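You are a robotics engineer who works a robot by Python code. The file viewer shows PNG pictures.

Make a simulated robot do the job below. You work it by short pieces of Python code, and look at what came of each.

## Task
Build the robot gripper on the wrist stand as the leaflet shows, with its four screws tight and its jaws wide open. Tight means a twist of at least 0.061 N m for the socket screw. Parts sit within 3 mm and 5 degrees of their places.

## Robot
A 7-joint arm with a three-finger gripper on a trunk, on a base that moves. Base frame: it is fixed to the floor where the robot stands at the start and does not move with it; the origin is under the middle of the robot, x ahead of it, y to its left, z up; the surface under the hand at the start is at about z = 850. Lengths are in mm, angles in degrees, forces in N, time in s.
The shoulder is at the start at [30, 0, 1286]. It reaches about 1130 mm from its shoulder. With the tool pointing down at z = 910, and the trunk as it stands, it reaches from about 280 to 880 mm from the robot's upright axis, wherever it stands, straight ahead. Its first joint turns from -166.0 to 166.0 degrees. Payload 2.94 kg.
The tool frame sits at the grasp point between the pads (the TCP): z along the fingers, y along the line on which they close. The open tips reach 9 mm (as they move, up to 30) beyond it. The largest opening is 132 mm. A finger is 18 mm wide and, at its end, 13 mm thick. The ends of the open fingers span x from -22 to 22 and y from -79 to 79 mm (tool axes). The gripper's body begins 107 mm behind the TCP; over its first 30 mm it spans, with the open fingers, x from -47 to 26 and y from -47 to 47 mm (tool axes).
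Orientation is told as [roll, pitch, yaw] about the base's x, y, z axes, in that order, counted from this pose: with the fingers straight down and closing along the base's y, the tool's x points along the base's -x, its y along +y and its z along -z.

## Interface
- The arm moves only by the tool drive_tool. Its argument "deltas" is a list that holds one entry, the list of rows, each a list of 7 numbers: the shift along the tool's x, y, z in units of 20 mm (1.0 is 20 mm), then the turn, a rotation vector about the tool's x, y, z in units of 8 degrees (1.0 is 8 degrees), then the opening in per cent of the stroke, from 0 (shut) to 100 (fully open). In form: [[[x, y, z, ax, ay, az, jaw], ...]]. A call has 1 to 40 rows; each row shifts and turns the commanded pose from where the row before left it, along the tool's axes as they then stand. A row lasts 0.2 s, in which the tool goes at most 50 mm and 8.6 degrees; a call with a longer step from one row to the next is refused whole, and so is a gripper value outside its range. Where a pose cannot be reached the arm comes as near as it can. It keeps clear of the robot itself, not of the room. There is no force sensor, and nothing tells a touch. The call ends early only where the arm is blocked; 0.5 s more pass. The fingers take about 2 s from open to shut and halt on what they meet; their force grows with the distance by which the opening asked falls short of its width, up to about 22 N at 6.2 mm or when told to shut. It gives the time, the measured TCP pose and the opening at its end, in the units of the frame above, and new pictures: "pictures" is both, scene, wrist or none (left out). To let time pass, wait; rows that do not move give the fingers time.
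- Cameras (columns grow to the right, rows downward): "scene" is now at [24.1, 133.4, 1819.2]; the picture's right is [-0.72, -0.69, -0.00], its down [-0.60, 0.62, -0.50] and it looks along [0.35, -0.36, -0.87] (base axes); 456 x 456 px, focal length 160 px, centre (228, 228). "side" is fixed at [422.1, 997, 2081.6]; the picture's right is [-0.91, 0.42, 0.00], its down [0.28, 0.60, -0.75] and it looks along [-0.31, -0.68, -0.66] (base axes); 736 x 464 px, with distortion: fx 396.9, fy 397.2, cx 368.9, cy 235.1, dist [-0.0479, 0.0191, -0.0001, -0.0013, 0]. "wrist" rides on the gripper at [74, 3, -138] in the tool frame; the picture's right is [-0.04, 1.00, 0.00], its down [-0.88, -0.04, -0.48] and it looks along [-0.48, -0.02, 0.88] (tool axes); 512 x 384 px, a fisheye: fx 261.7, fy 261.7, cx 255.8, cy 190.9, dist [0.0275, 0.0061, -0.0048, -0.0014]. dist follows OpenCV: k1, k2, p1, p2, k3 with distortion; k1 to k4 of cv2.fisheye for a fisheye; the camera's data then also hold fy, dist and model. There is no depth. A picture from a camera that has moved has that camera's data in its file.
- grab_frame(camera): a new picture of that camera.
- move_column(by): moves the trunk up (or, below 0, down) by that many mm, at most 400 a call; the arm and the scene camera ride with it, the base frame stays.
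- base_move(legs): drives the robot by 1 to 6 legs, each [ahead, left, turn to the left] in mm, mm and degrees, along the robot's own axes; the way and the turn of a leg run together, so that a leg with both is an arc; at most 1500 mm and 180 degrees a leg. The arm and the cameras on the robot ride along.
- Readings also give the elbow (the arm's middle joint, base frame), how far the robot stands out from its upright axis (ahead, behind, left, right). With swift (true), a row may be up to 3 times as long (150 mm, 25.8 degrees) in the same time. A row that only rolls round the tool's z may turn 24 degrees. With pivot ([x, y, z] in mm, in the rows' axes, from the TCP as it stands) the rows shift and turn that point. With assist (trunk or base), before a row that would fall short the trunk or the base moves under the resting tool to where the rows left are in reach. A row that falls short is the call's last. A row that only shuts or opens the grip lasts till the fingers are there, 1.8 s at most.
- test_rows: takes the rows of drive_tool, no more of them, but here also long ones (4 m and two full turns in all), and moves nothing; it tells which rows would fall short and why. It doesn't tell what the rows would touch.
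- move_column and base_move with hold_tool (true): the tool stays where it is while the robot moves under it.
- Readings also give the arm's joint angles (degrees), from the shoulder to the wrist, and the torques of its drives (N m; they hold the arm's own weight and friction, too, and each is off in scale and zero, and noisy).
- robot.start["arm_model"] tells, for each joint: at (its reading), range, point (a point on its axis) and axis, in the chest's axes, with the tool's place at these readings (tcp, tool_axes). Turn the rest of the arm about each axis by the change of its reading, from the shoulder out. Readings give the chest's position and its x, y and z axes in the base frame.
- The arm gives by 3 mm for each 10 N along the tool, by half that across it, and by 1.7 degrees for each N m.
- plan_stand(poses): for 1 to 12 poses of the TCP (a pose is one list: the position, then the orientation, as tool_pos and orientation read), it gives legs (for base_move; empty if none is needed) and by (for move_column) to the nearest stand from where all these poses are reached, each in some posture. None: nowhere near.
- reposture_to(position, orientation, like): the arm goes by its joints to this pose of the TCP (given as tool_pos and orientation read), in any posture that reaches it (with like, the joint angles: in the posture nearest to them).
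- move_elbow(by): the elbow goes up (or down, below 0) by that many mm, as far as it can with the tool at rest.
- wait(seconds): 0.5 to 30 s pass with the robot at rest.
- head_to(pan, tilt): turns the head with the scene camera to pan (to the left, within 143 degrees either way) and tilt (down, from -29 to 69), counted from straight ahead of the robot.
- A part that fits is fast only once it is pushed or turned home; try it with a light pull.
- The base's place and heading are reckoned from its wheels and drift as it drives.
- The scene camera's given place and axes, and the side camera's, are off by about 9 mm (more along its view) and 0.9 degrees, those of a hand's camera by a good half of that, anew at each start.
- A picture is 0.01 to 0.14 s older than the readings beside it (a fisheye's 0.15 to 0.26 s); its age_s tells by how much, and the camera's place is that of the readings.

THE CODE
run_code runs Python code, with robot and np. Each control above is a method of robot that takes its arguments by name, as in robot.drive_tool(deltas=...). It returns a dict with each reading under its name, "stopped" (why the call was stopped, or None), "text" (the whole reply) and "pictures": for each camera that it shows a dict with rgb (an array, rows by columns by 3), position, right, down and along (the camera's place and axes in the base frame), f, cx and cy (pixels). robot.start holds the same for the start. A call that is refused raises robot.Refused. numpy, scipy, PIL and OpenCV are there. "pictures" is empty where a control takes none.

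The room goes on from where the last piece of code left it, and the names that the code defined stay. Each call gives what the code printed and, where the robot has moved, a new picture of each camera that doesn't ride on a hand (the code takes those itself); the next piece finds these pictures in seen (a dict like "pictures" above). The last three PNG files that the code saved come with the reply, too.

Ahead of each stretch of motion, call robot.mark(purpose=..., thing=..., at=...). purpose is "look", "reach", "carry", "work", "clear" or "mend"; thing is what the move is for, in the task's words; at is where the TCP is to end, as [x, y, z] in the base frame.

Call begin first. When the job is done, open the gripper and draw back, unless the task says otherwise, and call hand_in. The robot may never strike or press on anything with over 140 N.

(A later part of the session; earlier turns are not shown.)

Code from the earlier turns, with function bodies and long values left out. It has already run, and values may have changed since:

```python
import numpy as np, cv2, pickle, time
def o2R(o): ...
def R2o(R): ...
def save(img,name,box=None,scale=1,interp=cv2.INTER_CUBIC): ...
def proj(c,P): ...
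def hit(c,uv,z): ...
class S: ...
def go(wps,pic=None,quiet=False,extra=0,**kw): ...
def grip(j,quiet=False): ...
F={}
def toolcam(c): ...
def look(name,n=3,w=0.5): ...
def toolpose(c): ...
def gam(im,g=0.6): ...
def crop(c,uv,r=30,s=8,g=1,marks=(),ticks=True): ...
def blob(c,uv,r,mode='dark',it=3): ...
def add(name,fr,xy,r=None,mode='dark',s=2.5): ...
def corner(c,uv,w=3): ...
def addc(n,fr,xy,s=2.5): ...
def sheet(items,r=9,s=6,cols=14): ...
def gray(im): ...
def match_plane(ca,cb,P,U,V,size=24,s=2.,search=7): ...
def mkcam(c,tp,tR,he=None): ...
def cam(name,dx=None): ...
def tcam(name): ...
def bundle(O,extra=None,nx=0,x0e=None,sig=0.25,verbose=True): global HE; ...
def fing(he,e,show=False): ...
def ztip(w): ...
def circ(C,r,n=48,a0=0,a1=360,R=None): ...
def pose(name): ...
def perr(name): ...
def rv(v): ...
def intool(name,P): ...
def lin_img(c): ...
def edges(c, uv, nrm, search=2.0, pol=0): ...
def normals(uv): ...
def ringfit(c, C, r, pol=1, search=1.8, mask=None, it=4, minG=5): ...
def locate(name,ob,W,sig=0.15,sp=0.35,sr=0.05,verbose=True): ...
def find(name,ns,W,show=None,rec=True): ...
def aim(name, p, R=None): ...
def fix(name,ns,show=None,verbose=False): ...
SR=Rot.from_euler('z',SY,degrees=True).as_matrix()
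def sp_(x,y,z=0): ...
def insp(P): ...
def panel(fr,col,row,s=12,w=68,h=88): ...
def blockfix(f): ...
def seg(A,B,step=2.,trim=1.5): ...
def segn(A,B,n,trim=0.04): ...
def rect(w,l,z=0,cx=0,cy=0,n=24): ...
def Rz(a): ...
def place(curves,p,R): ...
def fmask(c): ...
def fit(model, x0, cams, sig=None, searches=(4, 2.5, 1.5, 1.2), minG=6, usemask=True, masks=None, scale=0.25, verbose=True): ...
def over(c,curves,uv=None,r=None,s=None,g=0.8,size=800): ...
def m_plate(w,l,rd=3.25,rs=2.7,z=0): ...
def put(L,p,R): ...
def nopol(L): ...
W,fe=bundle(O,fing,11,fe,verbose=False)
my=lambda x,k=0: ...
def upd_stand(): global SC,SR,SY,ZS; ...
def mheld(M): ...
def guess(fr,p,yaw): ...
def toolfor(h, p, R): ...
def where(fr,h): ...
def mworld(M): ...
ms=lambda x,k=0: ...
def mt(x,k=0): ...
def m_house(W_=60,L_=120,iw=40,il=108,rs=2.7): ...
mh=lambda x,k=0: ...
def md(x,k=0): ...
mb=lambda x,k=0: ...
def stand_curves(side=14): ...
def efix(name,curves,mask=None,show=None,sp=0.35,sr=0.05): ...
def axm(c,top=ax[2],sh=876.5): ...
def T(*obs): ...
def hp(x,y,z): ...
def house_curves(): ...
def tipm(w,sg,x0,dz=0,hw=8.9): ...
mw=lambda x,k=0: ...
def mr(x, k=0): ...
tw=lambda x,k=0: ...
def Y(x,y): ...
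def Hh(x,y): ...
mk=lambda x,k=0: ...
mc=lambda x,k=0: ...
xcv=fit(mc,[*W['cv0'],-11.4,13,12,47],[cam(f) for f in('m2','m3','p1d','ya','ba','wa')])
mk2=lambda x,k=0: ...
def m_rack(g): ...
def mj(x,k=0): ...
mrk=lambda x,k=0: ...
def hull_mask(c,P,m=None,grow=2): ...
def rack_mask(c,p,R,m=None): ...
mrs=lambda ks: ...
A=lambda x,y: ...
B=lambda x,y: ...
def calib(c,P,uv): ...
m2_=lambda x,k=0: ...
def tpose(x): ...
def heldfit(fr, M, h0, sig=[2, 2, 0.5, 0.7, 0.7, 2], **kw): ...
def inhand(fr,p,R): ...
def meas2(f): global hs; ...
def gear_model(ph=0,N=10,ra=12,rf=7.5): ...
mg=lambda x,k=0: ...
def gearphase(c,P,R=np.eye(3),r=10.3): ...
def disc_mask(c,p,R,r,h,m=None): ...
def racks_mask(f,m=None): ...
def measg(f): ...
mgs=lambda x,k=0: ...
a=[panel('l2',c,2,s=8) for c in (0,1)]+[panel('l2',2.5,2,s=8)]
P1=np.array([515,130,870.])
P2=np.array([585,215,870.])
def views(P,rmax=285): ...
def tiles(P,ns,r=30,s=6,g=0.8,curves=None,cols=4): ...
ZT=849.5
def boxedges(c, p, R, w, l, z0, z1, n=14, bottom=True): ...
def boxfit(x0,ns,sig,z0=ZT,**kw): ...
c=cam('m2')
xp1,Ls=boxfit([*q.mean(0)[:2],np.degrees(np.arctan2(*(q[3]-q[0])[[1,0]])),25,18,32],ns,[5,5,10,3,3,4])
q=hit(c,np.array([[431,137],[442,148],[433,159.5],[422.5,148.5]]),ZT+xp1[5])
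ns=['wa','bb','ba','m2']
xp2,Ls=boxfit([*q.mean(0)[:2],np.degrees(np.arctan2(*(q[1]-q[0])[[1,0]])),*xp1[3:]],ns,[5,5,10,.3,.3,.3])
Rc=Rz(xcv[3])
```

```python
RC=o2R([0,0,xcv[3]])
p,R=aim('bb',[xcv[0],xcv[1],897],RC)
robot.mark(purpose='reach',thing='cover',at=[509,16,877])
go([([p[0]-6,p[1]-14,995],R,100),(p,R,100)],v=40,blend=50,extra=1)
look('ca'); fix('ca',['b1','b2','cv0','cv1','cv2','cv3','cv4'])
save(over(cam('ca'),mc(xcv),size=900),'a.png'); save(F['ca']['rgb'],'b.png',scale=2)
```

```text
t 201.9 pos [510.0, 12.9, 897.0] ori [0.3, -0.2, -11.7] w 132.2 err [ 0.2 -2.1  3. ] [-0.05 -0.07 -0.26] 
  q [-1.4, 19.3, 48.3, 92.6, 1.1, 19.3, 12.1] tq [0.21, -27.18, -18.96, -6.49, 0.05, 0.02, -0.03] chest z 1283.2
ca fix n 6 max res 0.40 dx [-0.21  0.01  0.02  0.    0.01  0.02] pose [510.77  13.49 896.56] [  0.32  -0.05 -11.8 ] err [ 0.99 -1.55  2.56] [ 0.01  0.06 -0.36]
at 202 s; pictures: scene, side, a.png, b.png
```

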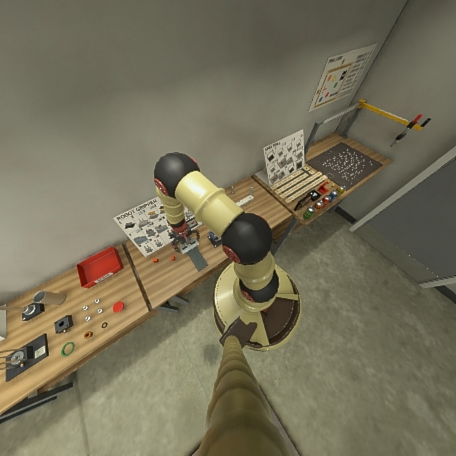

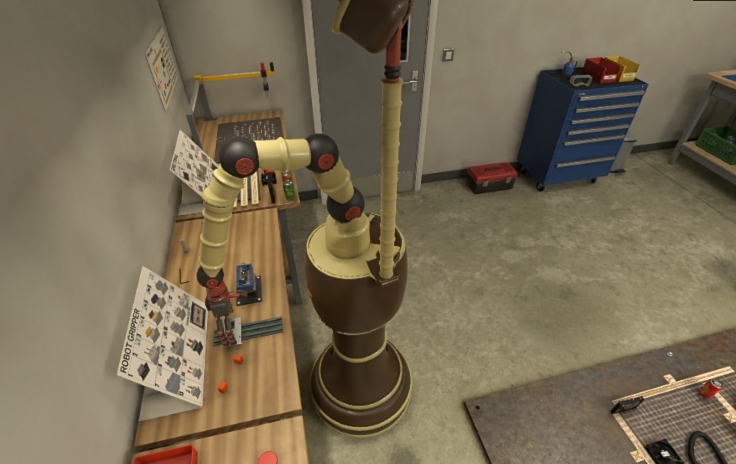

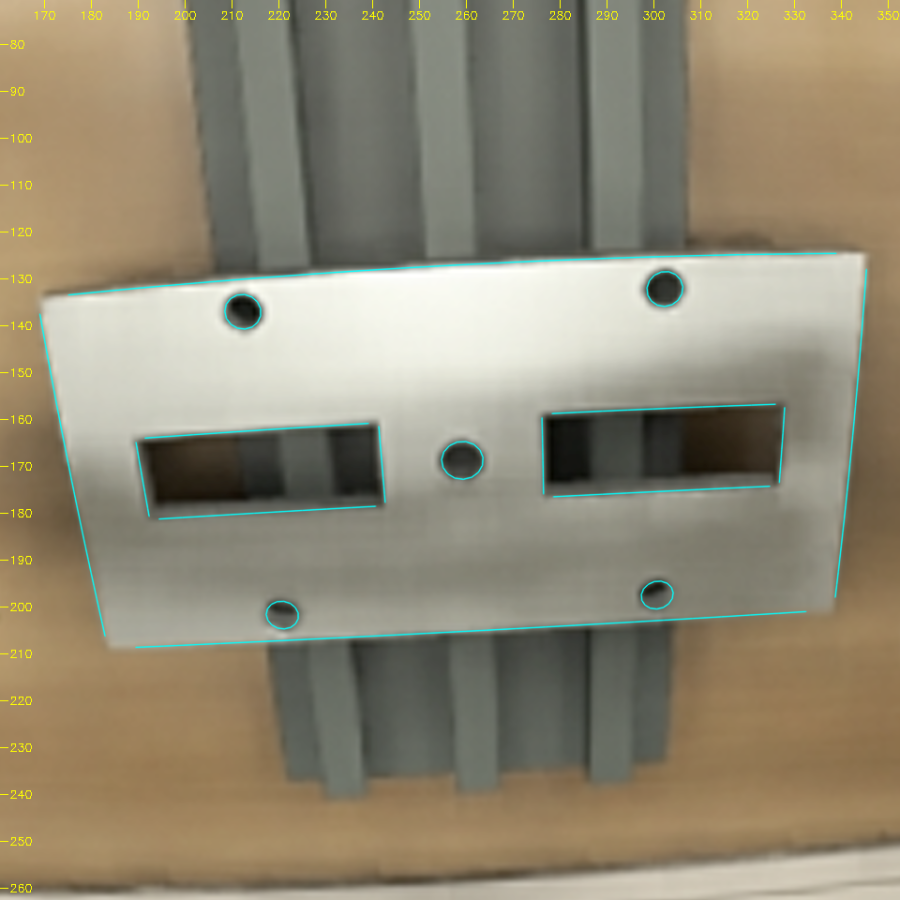

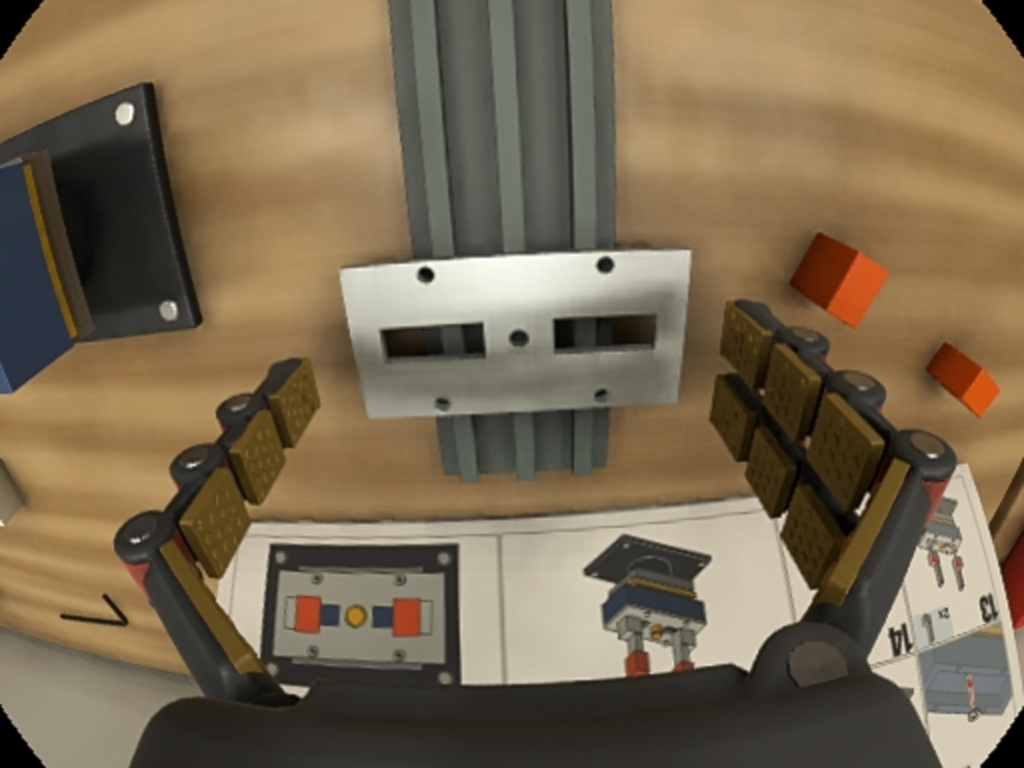

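```python
p,R=aim('ca',[xcv[0],xcv[1],875.5],RC)
go([(p,R,100)],v=12,acc=8,extra=1,quiet=True)
grip(80)
look('cb'); fix('cb',['b1','b2'],verbose=False) if False else None
print(S.w, pose('cb')[0],R2o(pose('cb')[1]))
MC=mc(np.array([0,0,0,0,*xcv[4:]]))
print(len(MC), MC[0][:2] if not isinstance(MC[0],tuple) else MC[0][0][:2])
h0=guess('cb',xcv[:3],xcv[3]); print(h0)
hcv=heldfit('cb',MC,h0)
save(over(tcam('cb'),mheld(MC)(hcv,0),size=900),'a.png')
```

```text
t 204.5 pos [509.8, 17.0, 876.2] ori [0.1, 0.0, -11.4] w 120.0 err [ 1.6 -0.1  3.3] [ 0.1   0.05 -0.28] 
  q [-1.8, 21.7, 49.1, 91.1, 0.6, 17.8, 12.5] tq [-0.32, -26.37, -18.76, -6.5, -0.1, 0.01, 0.1] chest z 1283.2
120.0 [510.32  17.34 875.68] [  0.16   0.02 -11.34]
17 [[-27.6 -60.    0. ]
 [-25.2 -60.    0. ]]
[ 0.72 -1.99  8.59  0.16 -0.02  0.13]
Traceback (most recent call last):
  File "code99", line 9, in <module>
    hcv=heldfit('cb',MC,h0)
  File "code79", line 11, in heldfit
    t,Q=h0; mk_=lambda d:(t+Q@d[:3],Q@rv(d[3:]))
    ^^^
ValueError: too many values to unpack (expected 2)
at 205 s; pictures: scene, side
```

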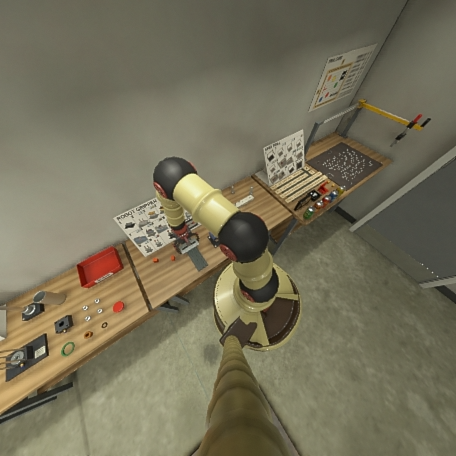

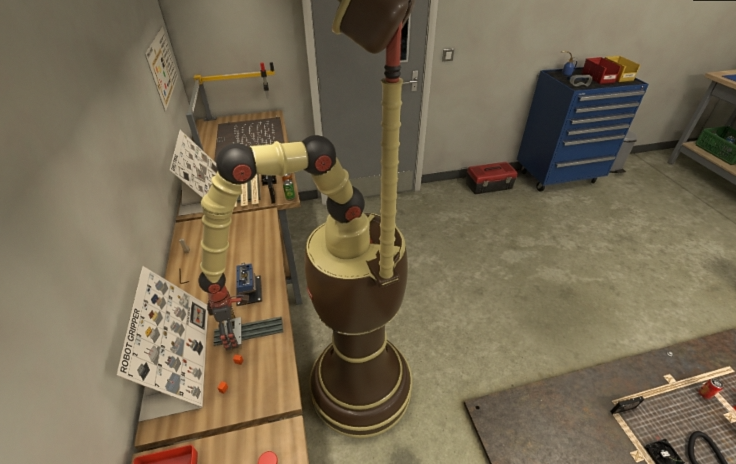

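```python
def hfit(fr,M,h0,sig=[2,2,.5,.7,.7,2],**kw):
    x=fit(mheld(M),h0,[tcam(fr)],sig=sig,**kw); return x
hcv=hfit('cb',MC,h0,sig=[2,3,.5,.5,.5,2],searches=(5,3,1.5,1.2))
save(over(tcam('cb'),mheld(MC)(hcv,0),size=900),'a.png')
print(tpose(hcv)); print(toolfor(hcv,sp_(0,0,70),SR)); print(where('cb',hcv))
```

```text
fit [ 0.79 -0.12  9.02 -0.25 -0.35  0.03] sd [0.05 0.03 0.09 0.12 0.11 0.06] n 221 inl 0.95 med 0.18
(array([ 0.79, -0.12,  9.02]), array([[-1.  , -0.  ,  0.01],
       [-0.  ,  1.  , -0.  ],
       [-0.01, -0.  , -1.  ]]))
(array([ 411.84, -167.96,  980.6 ]), array([[-0.98,  0.2 , -0.01],
       [ 0.2 ,  0.98, -0.  ],
       [ 0.01, -0.  , -1.  ]]))
(array([ 59.84, 201.21, -34.92]), array([ 0.41, -0.33,  0.06]))
at 205 s; pictures: a.png
```

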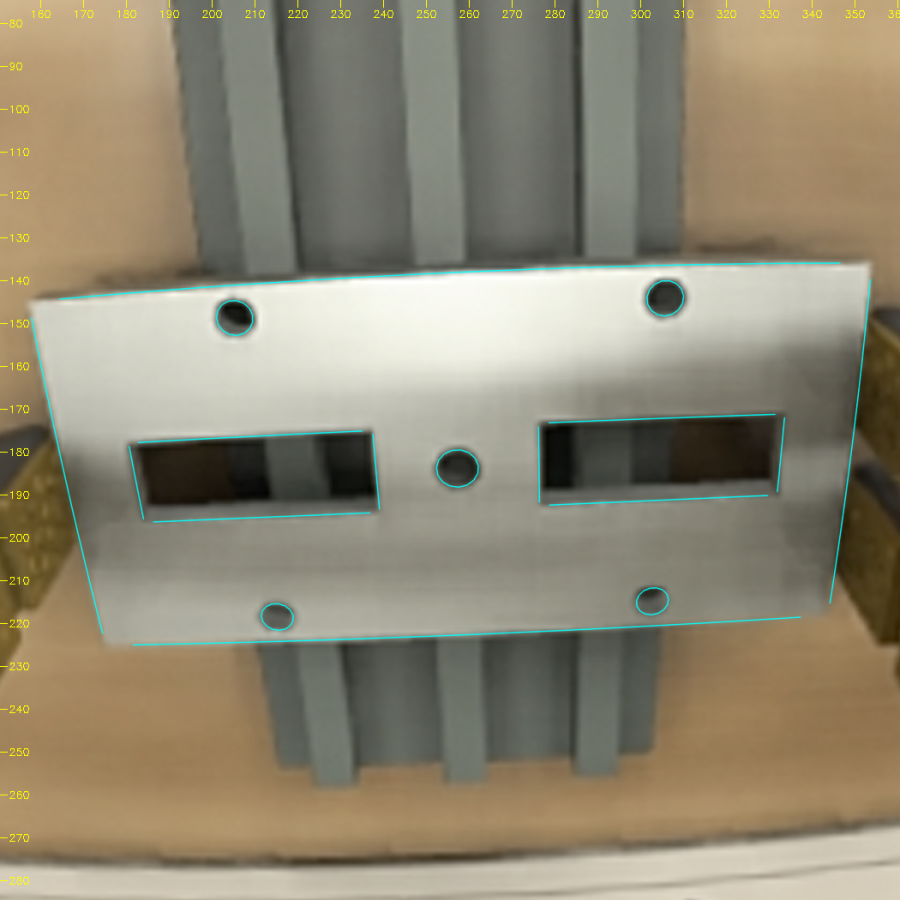

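```python
hcv0=hcv.copy(); hcv0[3:5]*=0.5
pt,Rt=toolfor(hcv0,hp(-0.3,0,74.5),SR@Rz(-0.3))
p,R=aim('hc',pt,Rt)
robot.mark(purpose='carry',thing='cover',at=[float(round(a)) for a in toolfor(hcv0,hp(0,0,46.35),SR)[0]])
go([(S.p+[0,0,60],None,None),(S.p+[-15,-28,128],R,None),(p+[0,0,20],R,None),(p,R,None)],v=36,acc=10,blend=30,extra=1)
look('cc')
hcv=hfit('cc',MC,hcv,sig=[1,1,.5,.5,.5,1],searches=(3,1.5,1.2))
save(F['cc']['rgb'],'b.png',scale=2)
c=cam('cc'); t,Q=tpose(hcv); P,R_=pose('cc')
m=hull_mask(c,np.vstack([np.vstack(rect(61,121,z)) for z in(0,-5)])@(R_@Q).T+P+R_@t,fmask(c))
efix('cc',stand_curves()+house_curves(),m,show='a.png')
print(where('cc',hcv))
```

```text
t 208.5 pos [412.7, -169.3, 986.3] ori [-0.2, 0.1, -11.7] w 120.0 err [ 0.9 -0.5  3.1] [-0.01 -0.18 -0.16] 
  q [23.9, 3.5, 46.6, 106.5, -0.2, 23.1, -12.0] tq [-0.72, -20.65, -17.55, -8.02, -0.05, -0.1, -0.01] chest z 1283.1
fit [ 0.8  -0.09  8.92 -0.25 -0.23  0.05] sd [0.05 0.03 0.1  0.12 0.12 0.06] n 222 inl 0.95 med 0.20
cc efix dx [ 0.39  0.64  0.04  0.03 -0.02 -0.01] pose [ 412.81 -168.12  985.72] [ -0.09   0.1  -11.75] err [0.97 0.67 2.56] [ 0.1  -0.21 -0.2 ]
(array([ 1.01,  0.09, 75.2 ]), array([ 0.16, -0.13, -0.36]))
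at 209 s; pictures: scene, side, b.png, a.png
```

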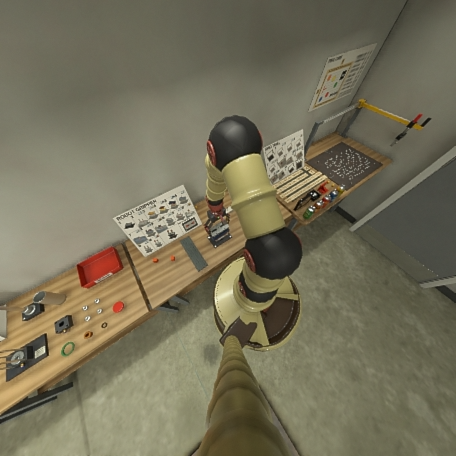

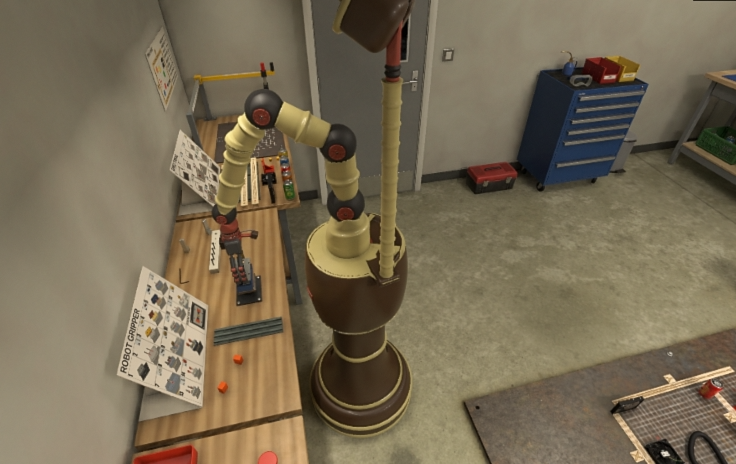

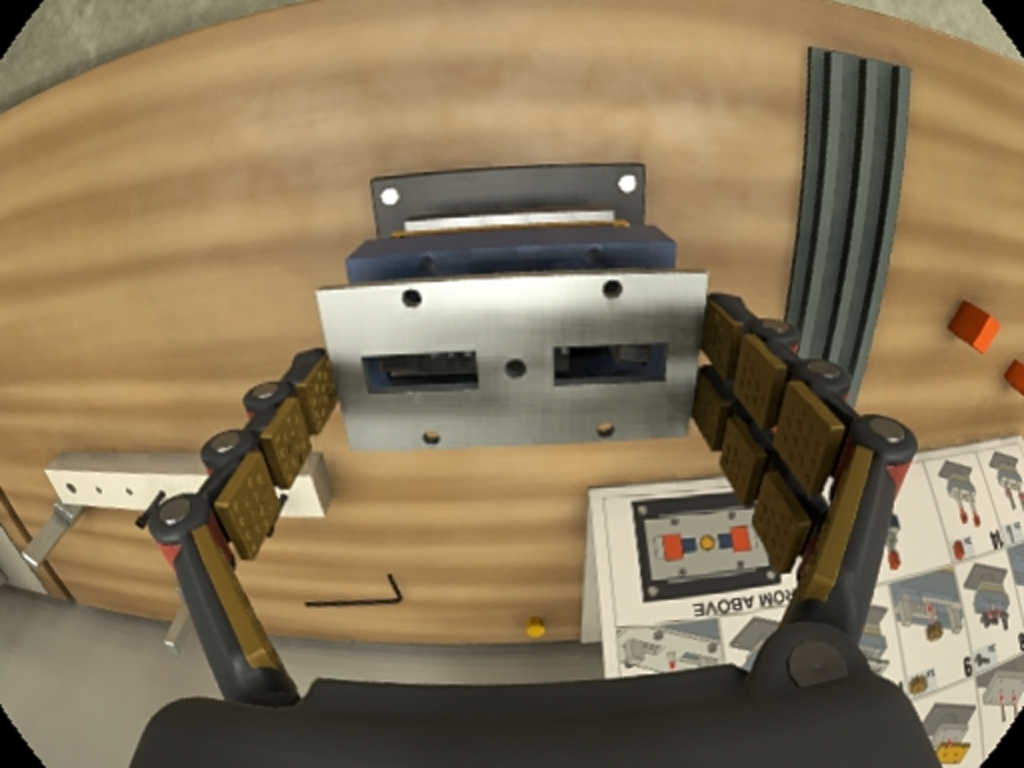

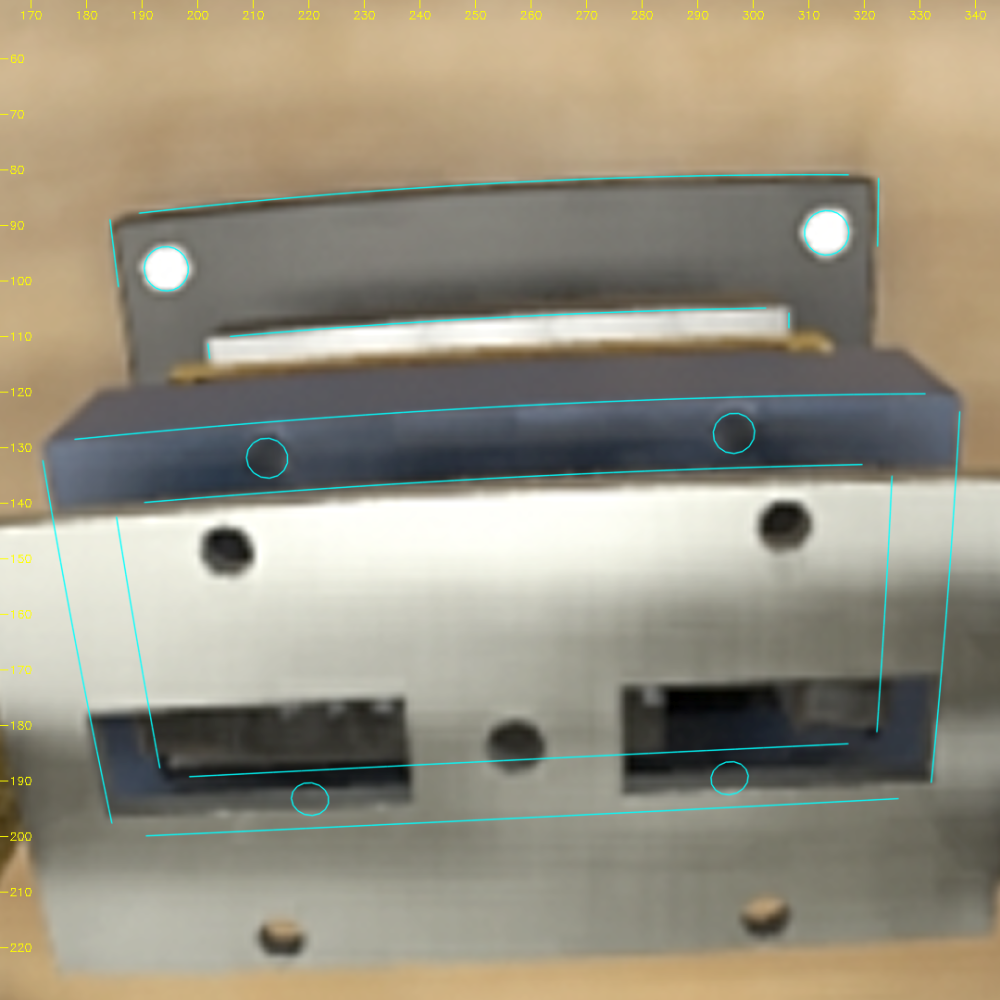

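```python
def cmdfor(fr,h,P,R):
    pt,Rt=toolfor(h,P,R); return aim(fr,pt,Rt)
hcv0=hcv.copy(); hcv0[3:5]*=0.5
p1,R1=cmdfor('cc',hcv0,hp(-0.45,0,72),SR@Rz(-0.4))
p2,R2=cmdfor('cc',hcv0,hp(-0.35,0,63.8),SR@Rz(-0.3))
go([(p1,R1,None),(p2,R2,None)],v=2.5,acc=2.5,blend=0.5,extra=1)
def coverlook(n):
    global hcv
    look(n); hcv=hfit(n,MC,hcv,sig=[1,1,.7,.7,.7,1],searches=(3,1.5,1.2))
    c=cam(n); t,Q=tpose(hcv); P,R_=pose(n)
    m=hull_mask(c,np.vstack([np.vstack(rect(61,121,z)) for z in(0,-5)])@(R_@Q).T+P+R_@t,fmask(c))
    efix(n,stand_curves()+house_curves(),m,show='a.png'); print(where(n,hcv))
coverlook('cd')
```

```text
t 210.4 pos [410.2, -170.1, 974.7] ori [-0.2, 0.1, -11.7] w 120.0 err [-0.4 -1.3  2.9] [ 0.02 -0.21 -0.22] 
  q [24.1, 4.5, 47.4, 106.2, -0.1, 21.8, -12.3] tq [-0.14, -21.21, -18.53, -6.64, -0.04, 0.06, 0.06] chest z 1283.1
fit [ 0.87 -0.12  8.8  -0.38 -0.14 -0.04] sd [0.05 0.03 0.11 0.12 0.12 0.06] n 222 inl 0.95 med 0.21
cd efix dx [ 0.07  0.99  0.06  0.04 -0.04 -0.01] pose [ 410.43 -168.84  974.84] [ -0.12   0.08 -11.77] err [-0.13 -0.08  3.09] [ 0.09 -0.24 -0.29]
(array([-1.24, -1.13, 64.46]), array([ 0.26, -0.06, -0.3 ]))
at 211 s; pictures: scene, side, a.png
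```

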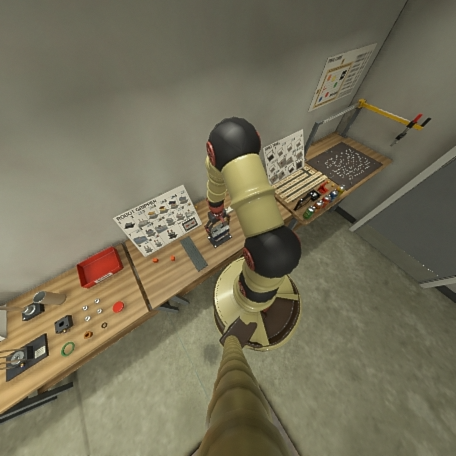

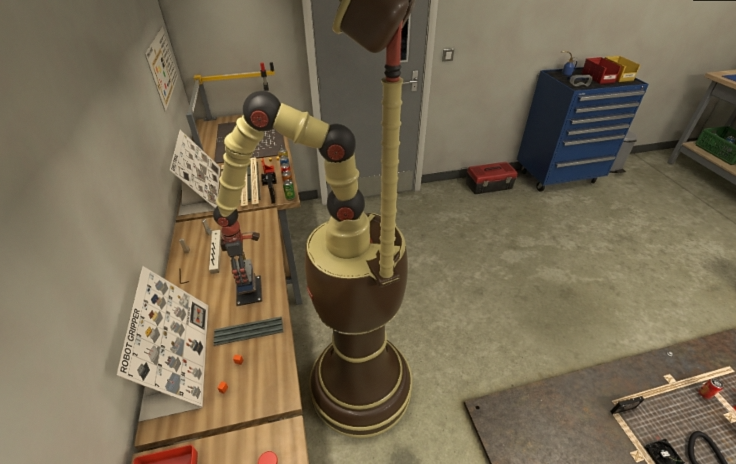

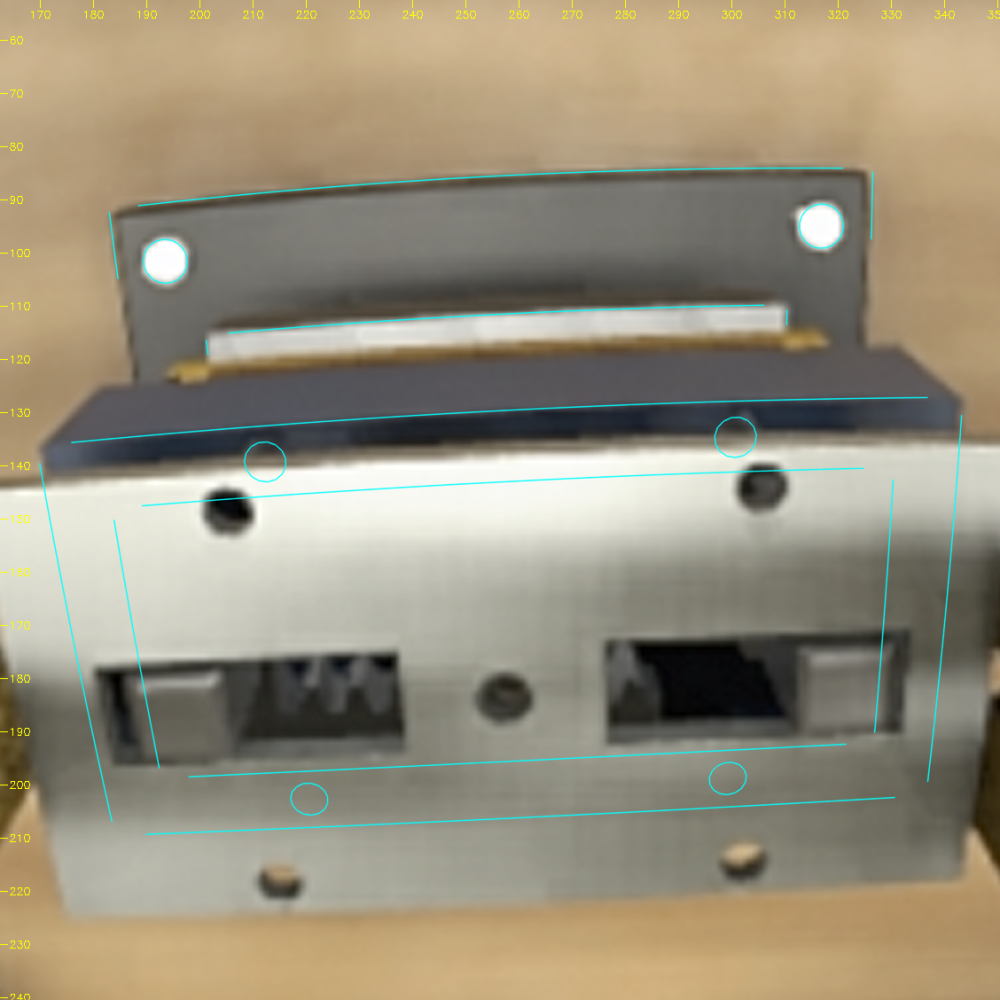

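```python
hcv0=hcv.copy(); hcv0[3:5]*=0.5
p1,R1=cmdfor('cd',hcv0,hp(-0.15,-0.1,63.2),SR@Rz(-0.1))
p2,R2=cmdfor('cd',hcv0,hp(-0.15,-0.1,57.0),SR@Rz(-0.05))
go([(p1,R1,None),(p2,R2,None)],v=1.8,acc=1.8,blend=0.3,extra=1)
coverlook('ce')
```

```text
t 212.1 pos [411.1, -169.2, 967.3] ori [-0.1, 0.2, -11.2] w 120.0 err [-0.8 -1.1  3. ] [ 0.21 -0.13  0.03] 
  q [23.9, 5.5, 47.8, 105.5, -0.2, 21.2, -12.4] tq [-0.31, -21.81, -17.63, -7.79, -0.08, -0.15, -0.08] chest z 1283.1
fit [ 0.72 -0.16  9.11 -0.45 -0.44 -0.08] sd [0.05 0.03 0.1  0.13 0.11 0.06] n 208 inl 0.83 med 0.23
ce efix dx [ 0.66  0.3   0.08  0.01 -0.04 -0.01] pose [ 412.13 -168.37  967.69] [  0.04   0.09 -11.25] err [ 0.22 -0.25  3.4 ] [ 0.32 -0.26 -0.01]
(array([ 0.48, -0.35, 57.  ]), array([ 0.49, -0.35,  0.27]))
at 213 s; pictures: scene, side, a.png
```

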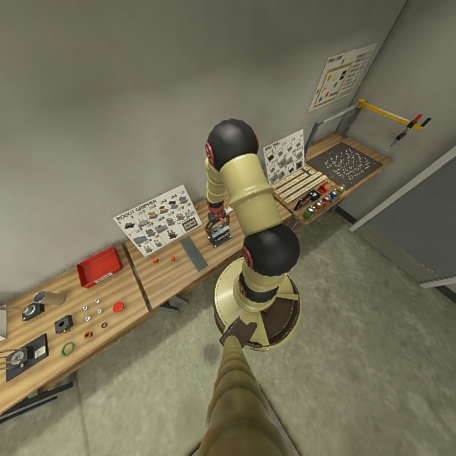

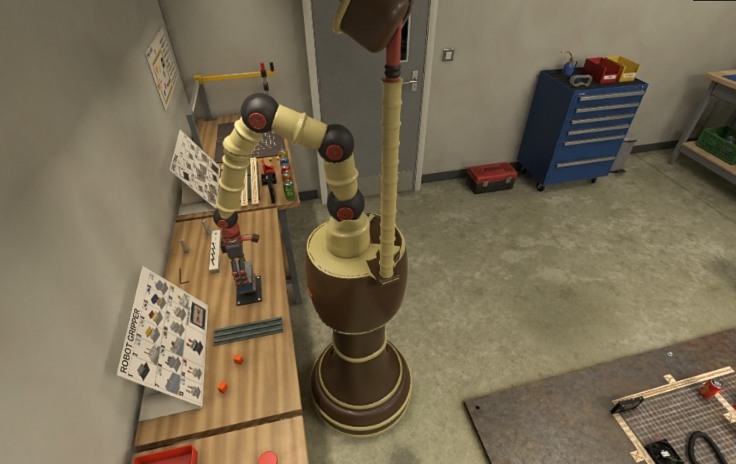

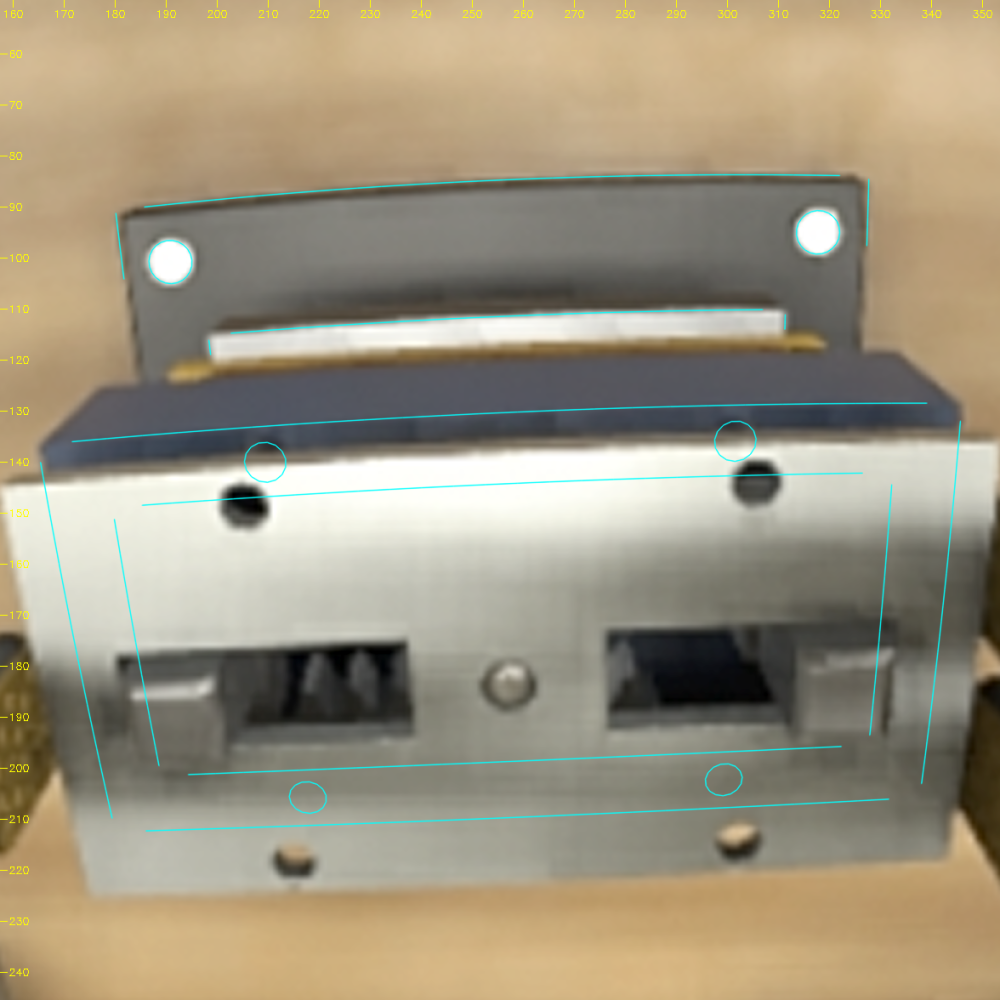

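```python
hcv0=hcv.copy(); hcv0[3:5]*=0.5
p2,R2=cmdfor('ce',hcv0,hp(0.1,-0.05,45.6),SR@Rz(0.05))
go([(p2,R2,None)],v=3,acc=2,extra=1)
coverlook('cf')
```

```text
t 214.1 pos [412.3, -167.7, 958.3] ori [-0.4, 0.3, -11.7] w 120.0 err [0.6 0.2 5.4] [ 0.17 -0.15 -0.25] 
  q [23.6, 6.7, 48.3, 104.7, -1.0, 20.3, -10.9] tq [0.04, -18.67, -16.82, -6.33, -0.09, -0.05, 0.01] chest z 1283.3
fit [ 0.65 -0.06  9.24 -0.04 -0.37  0.12] sd [0.05 0.04 0.1  0.12 0.11 0.06] n 203 inl 0.90 med 0.21
cf efix dx [ 0.09 -0.03 -0.15  0.   -0.02  0.01] pose [ 412.67 -167.66  957.88] [ -0.27   0.35 -11.79] err [0.97 0.23 4.98] [ 0.3  -0.13 -0.34]
(array([ 0.89,  0.51, 47.05]), array([-0.23, -0.03, -0.47]))
at 215 s; pictures: scene, side, a.png
```

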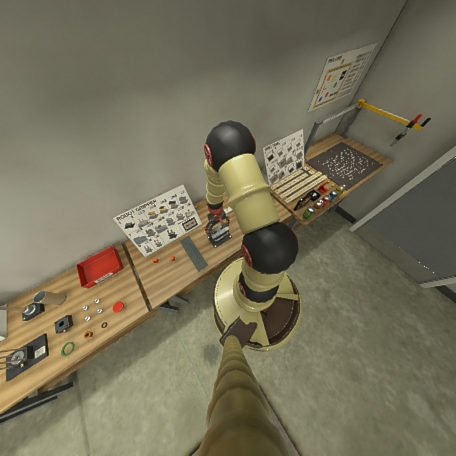

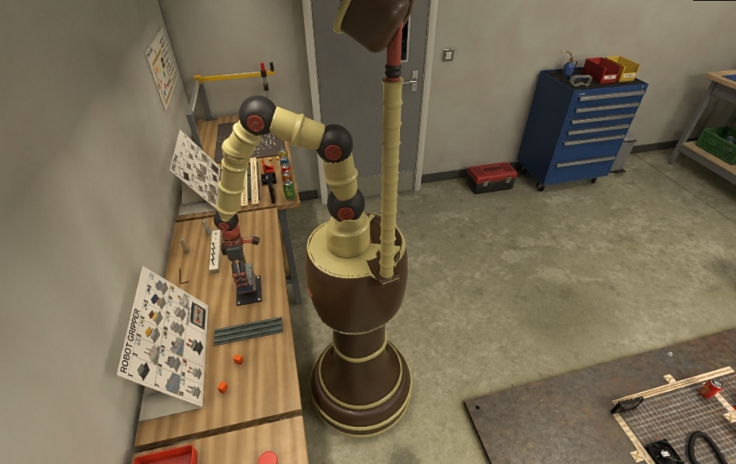

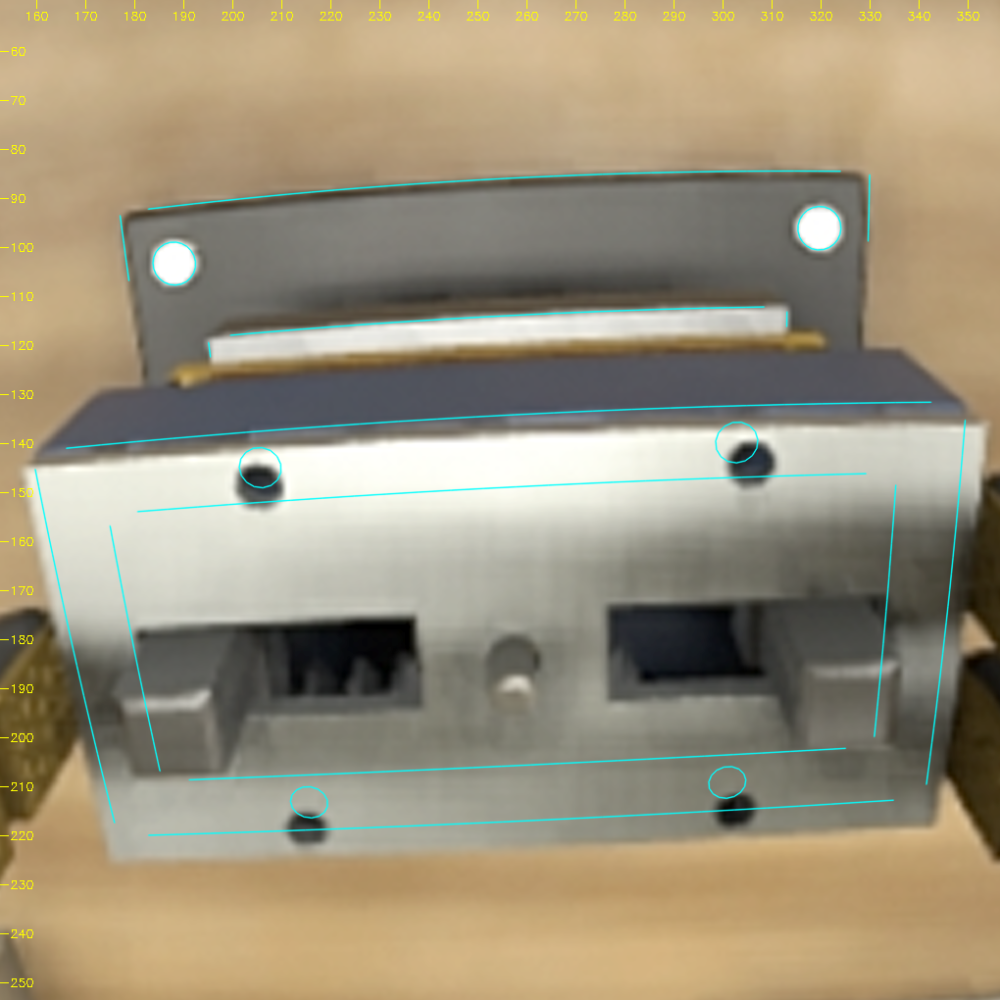

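```python
d=SR@np.array([-0.75,-0.6,0])
go([(S.p+d+[0,0,1.3],Rz(0.35)@S.R,None)],v=3,acc=2,extra=1)
coverlook('cg')
```

```text
t 215.1 pos [412.0, -167.8, 957.7] ori [-0.1, 0.2, -11.4] w 120.0 err [1.2 0.5 3.5] [ 0.45 -0.3  -0.3 ] 
  q [23.9, 6.5, 48.4, 105.0, -0.3, 20.1, -12.3] tq [0.21, -20.83, -16.98, -6.25, -0.09, 0.26, -0.01] chest z 1283.5
fit [ 0.69 -0.05  9.19 -0.05 -0.37  0.12] sd [0.05 0.03 0.1  0.12 0.11 0.06] n 210 inl 0.94 med 0.19
cg efix dx [ 0.2  -0.8  -0.11 -0.03 -0.02  0.01] pose [ 411.48 -167.82  957.68] [ -0.11   0.23 -11.38] err [0.64 0.51 3.49] [ 0.44 -0.27 -0.28]
(array([-0.27,  0.15, 46.91]), array([-0.07, -0.14, -0.06]))
at 216 s; pictures: scene, side, a.png
```

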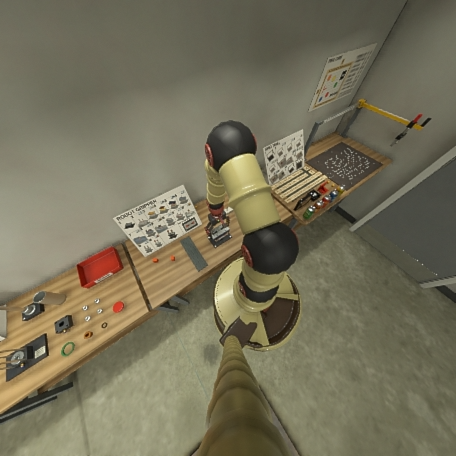

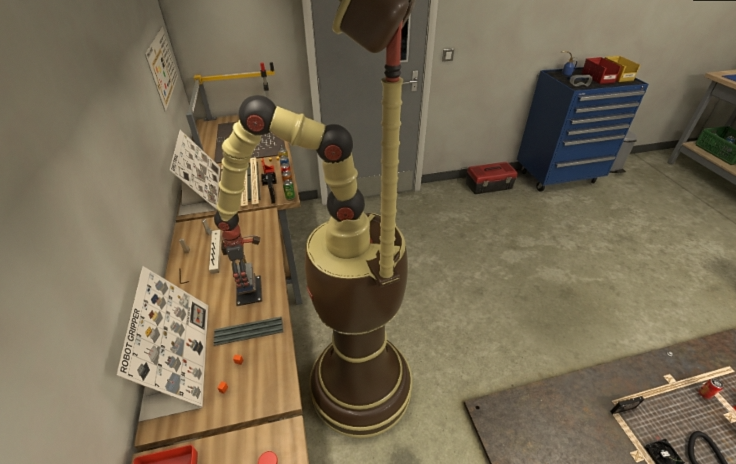

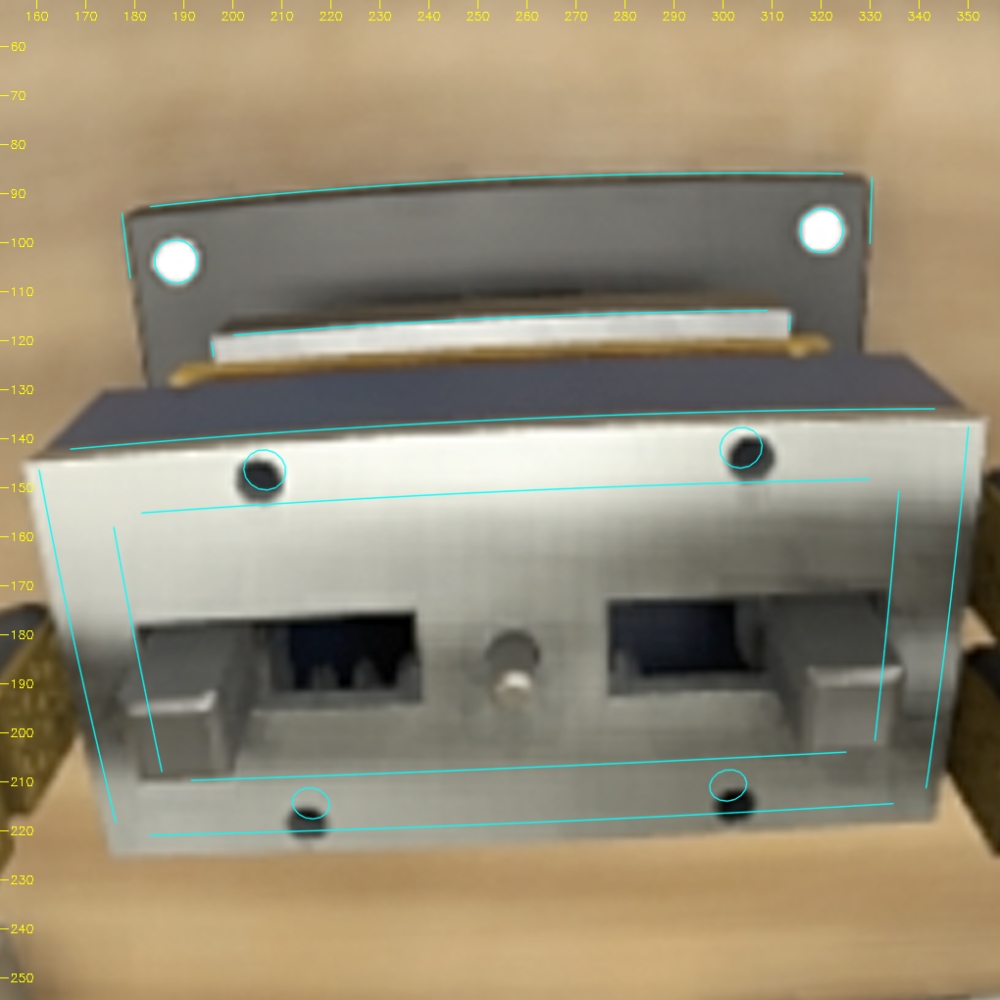

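```python
Ps=(W['sc1']+W['sc4'])/2
print(W['sc1'],W['sc4']); print(views(W['sc1'])[:12]); print(views(W['sc4'])[:12])
save(tiles(W['sc4']-[0,0,12],[n for d,n in views(W['sc4'])[:8]],r=33,s=6,g=0.6),'a.png')
save(tiles(W['sc1']-[0,0,12],[n for d,n in views(W['sc1'])[:8]],r=33,s=6,g=0.6),'b.png')
Pk=np.array([650,-360,851.]); print(views(Pk)[:12])
save(tiles(Pk,[n for d,n in views(Pk)[:4]],r=66,s=3,g=0.8),'c.png')
```

```text
[ 495.33 -455.31  908.12] [ 516.43 -352.47  908.23]
[(157, 'p1c'), (167, 'p2b'), (187, 'p2a'), (192, 'xb'), (211, 'xa'), (364, 'p1f'), (364, 'p1g'), (370, 'p1e'), (372, 'ye'), (373, 'm3'), (373, 'ri'), (378, 'p1d')]
[(206, 'p1c'), (207, 'p1b'), (231, 'p2b'), (247, 'p2a'), (248, 'p1a'), (249, 'gb'), (249, 'gc'), (256, 'ga'), (279, 'xa'), (302, 'p1g'), (303, 'p1f'), (309, 'm3')]
[(321, 'p1b'), (321, 'p1c'), (340, 'p2b'), (355, 'p2a'), (359, 'p1a'), (366, 'xb'), (381, 'xa'), (385, 'sb'), (386, 'sc'), (400, 'sa'), (441, 'yc'), (447, 'hc')]
at 216 s; pictures: a.png, b.png, c.png
```

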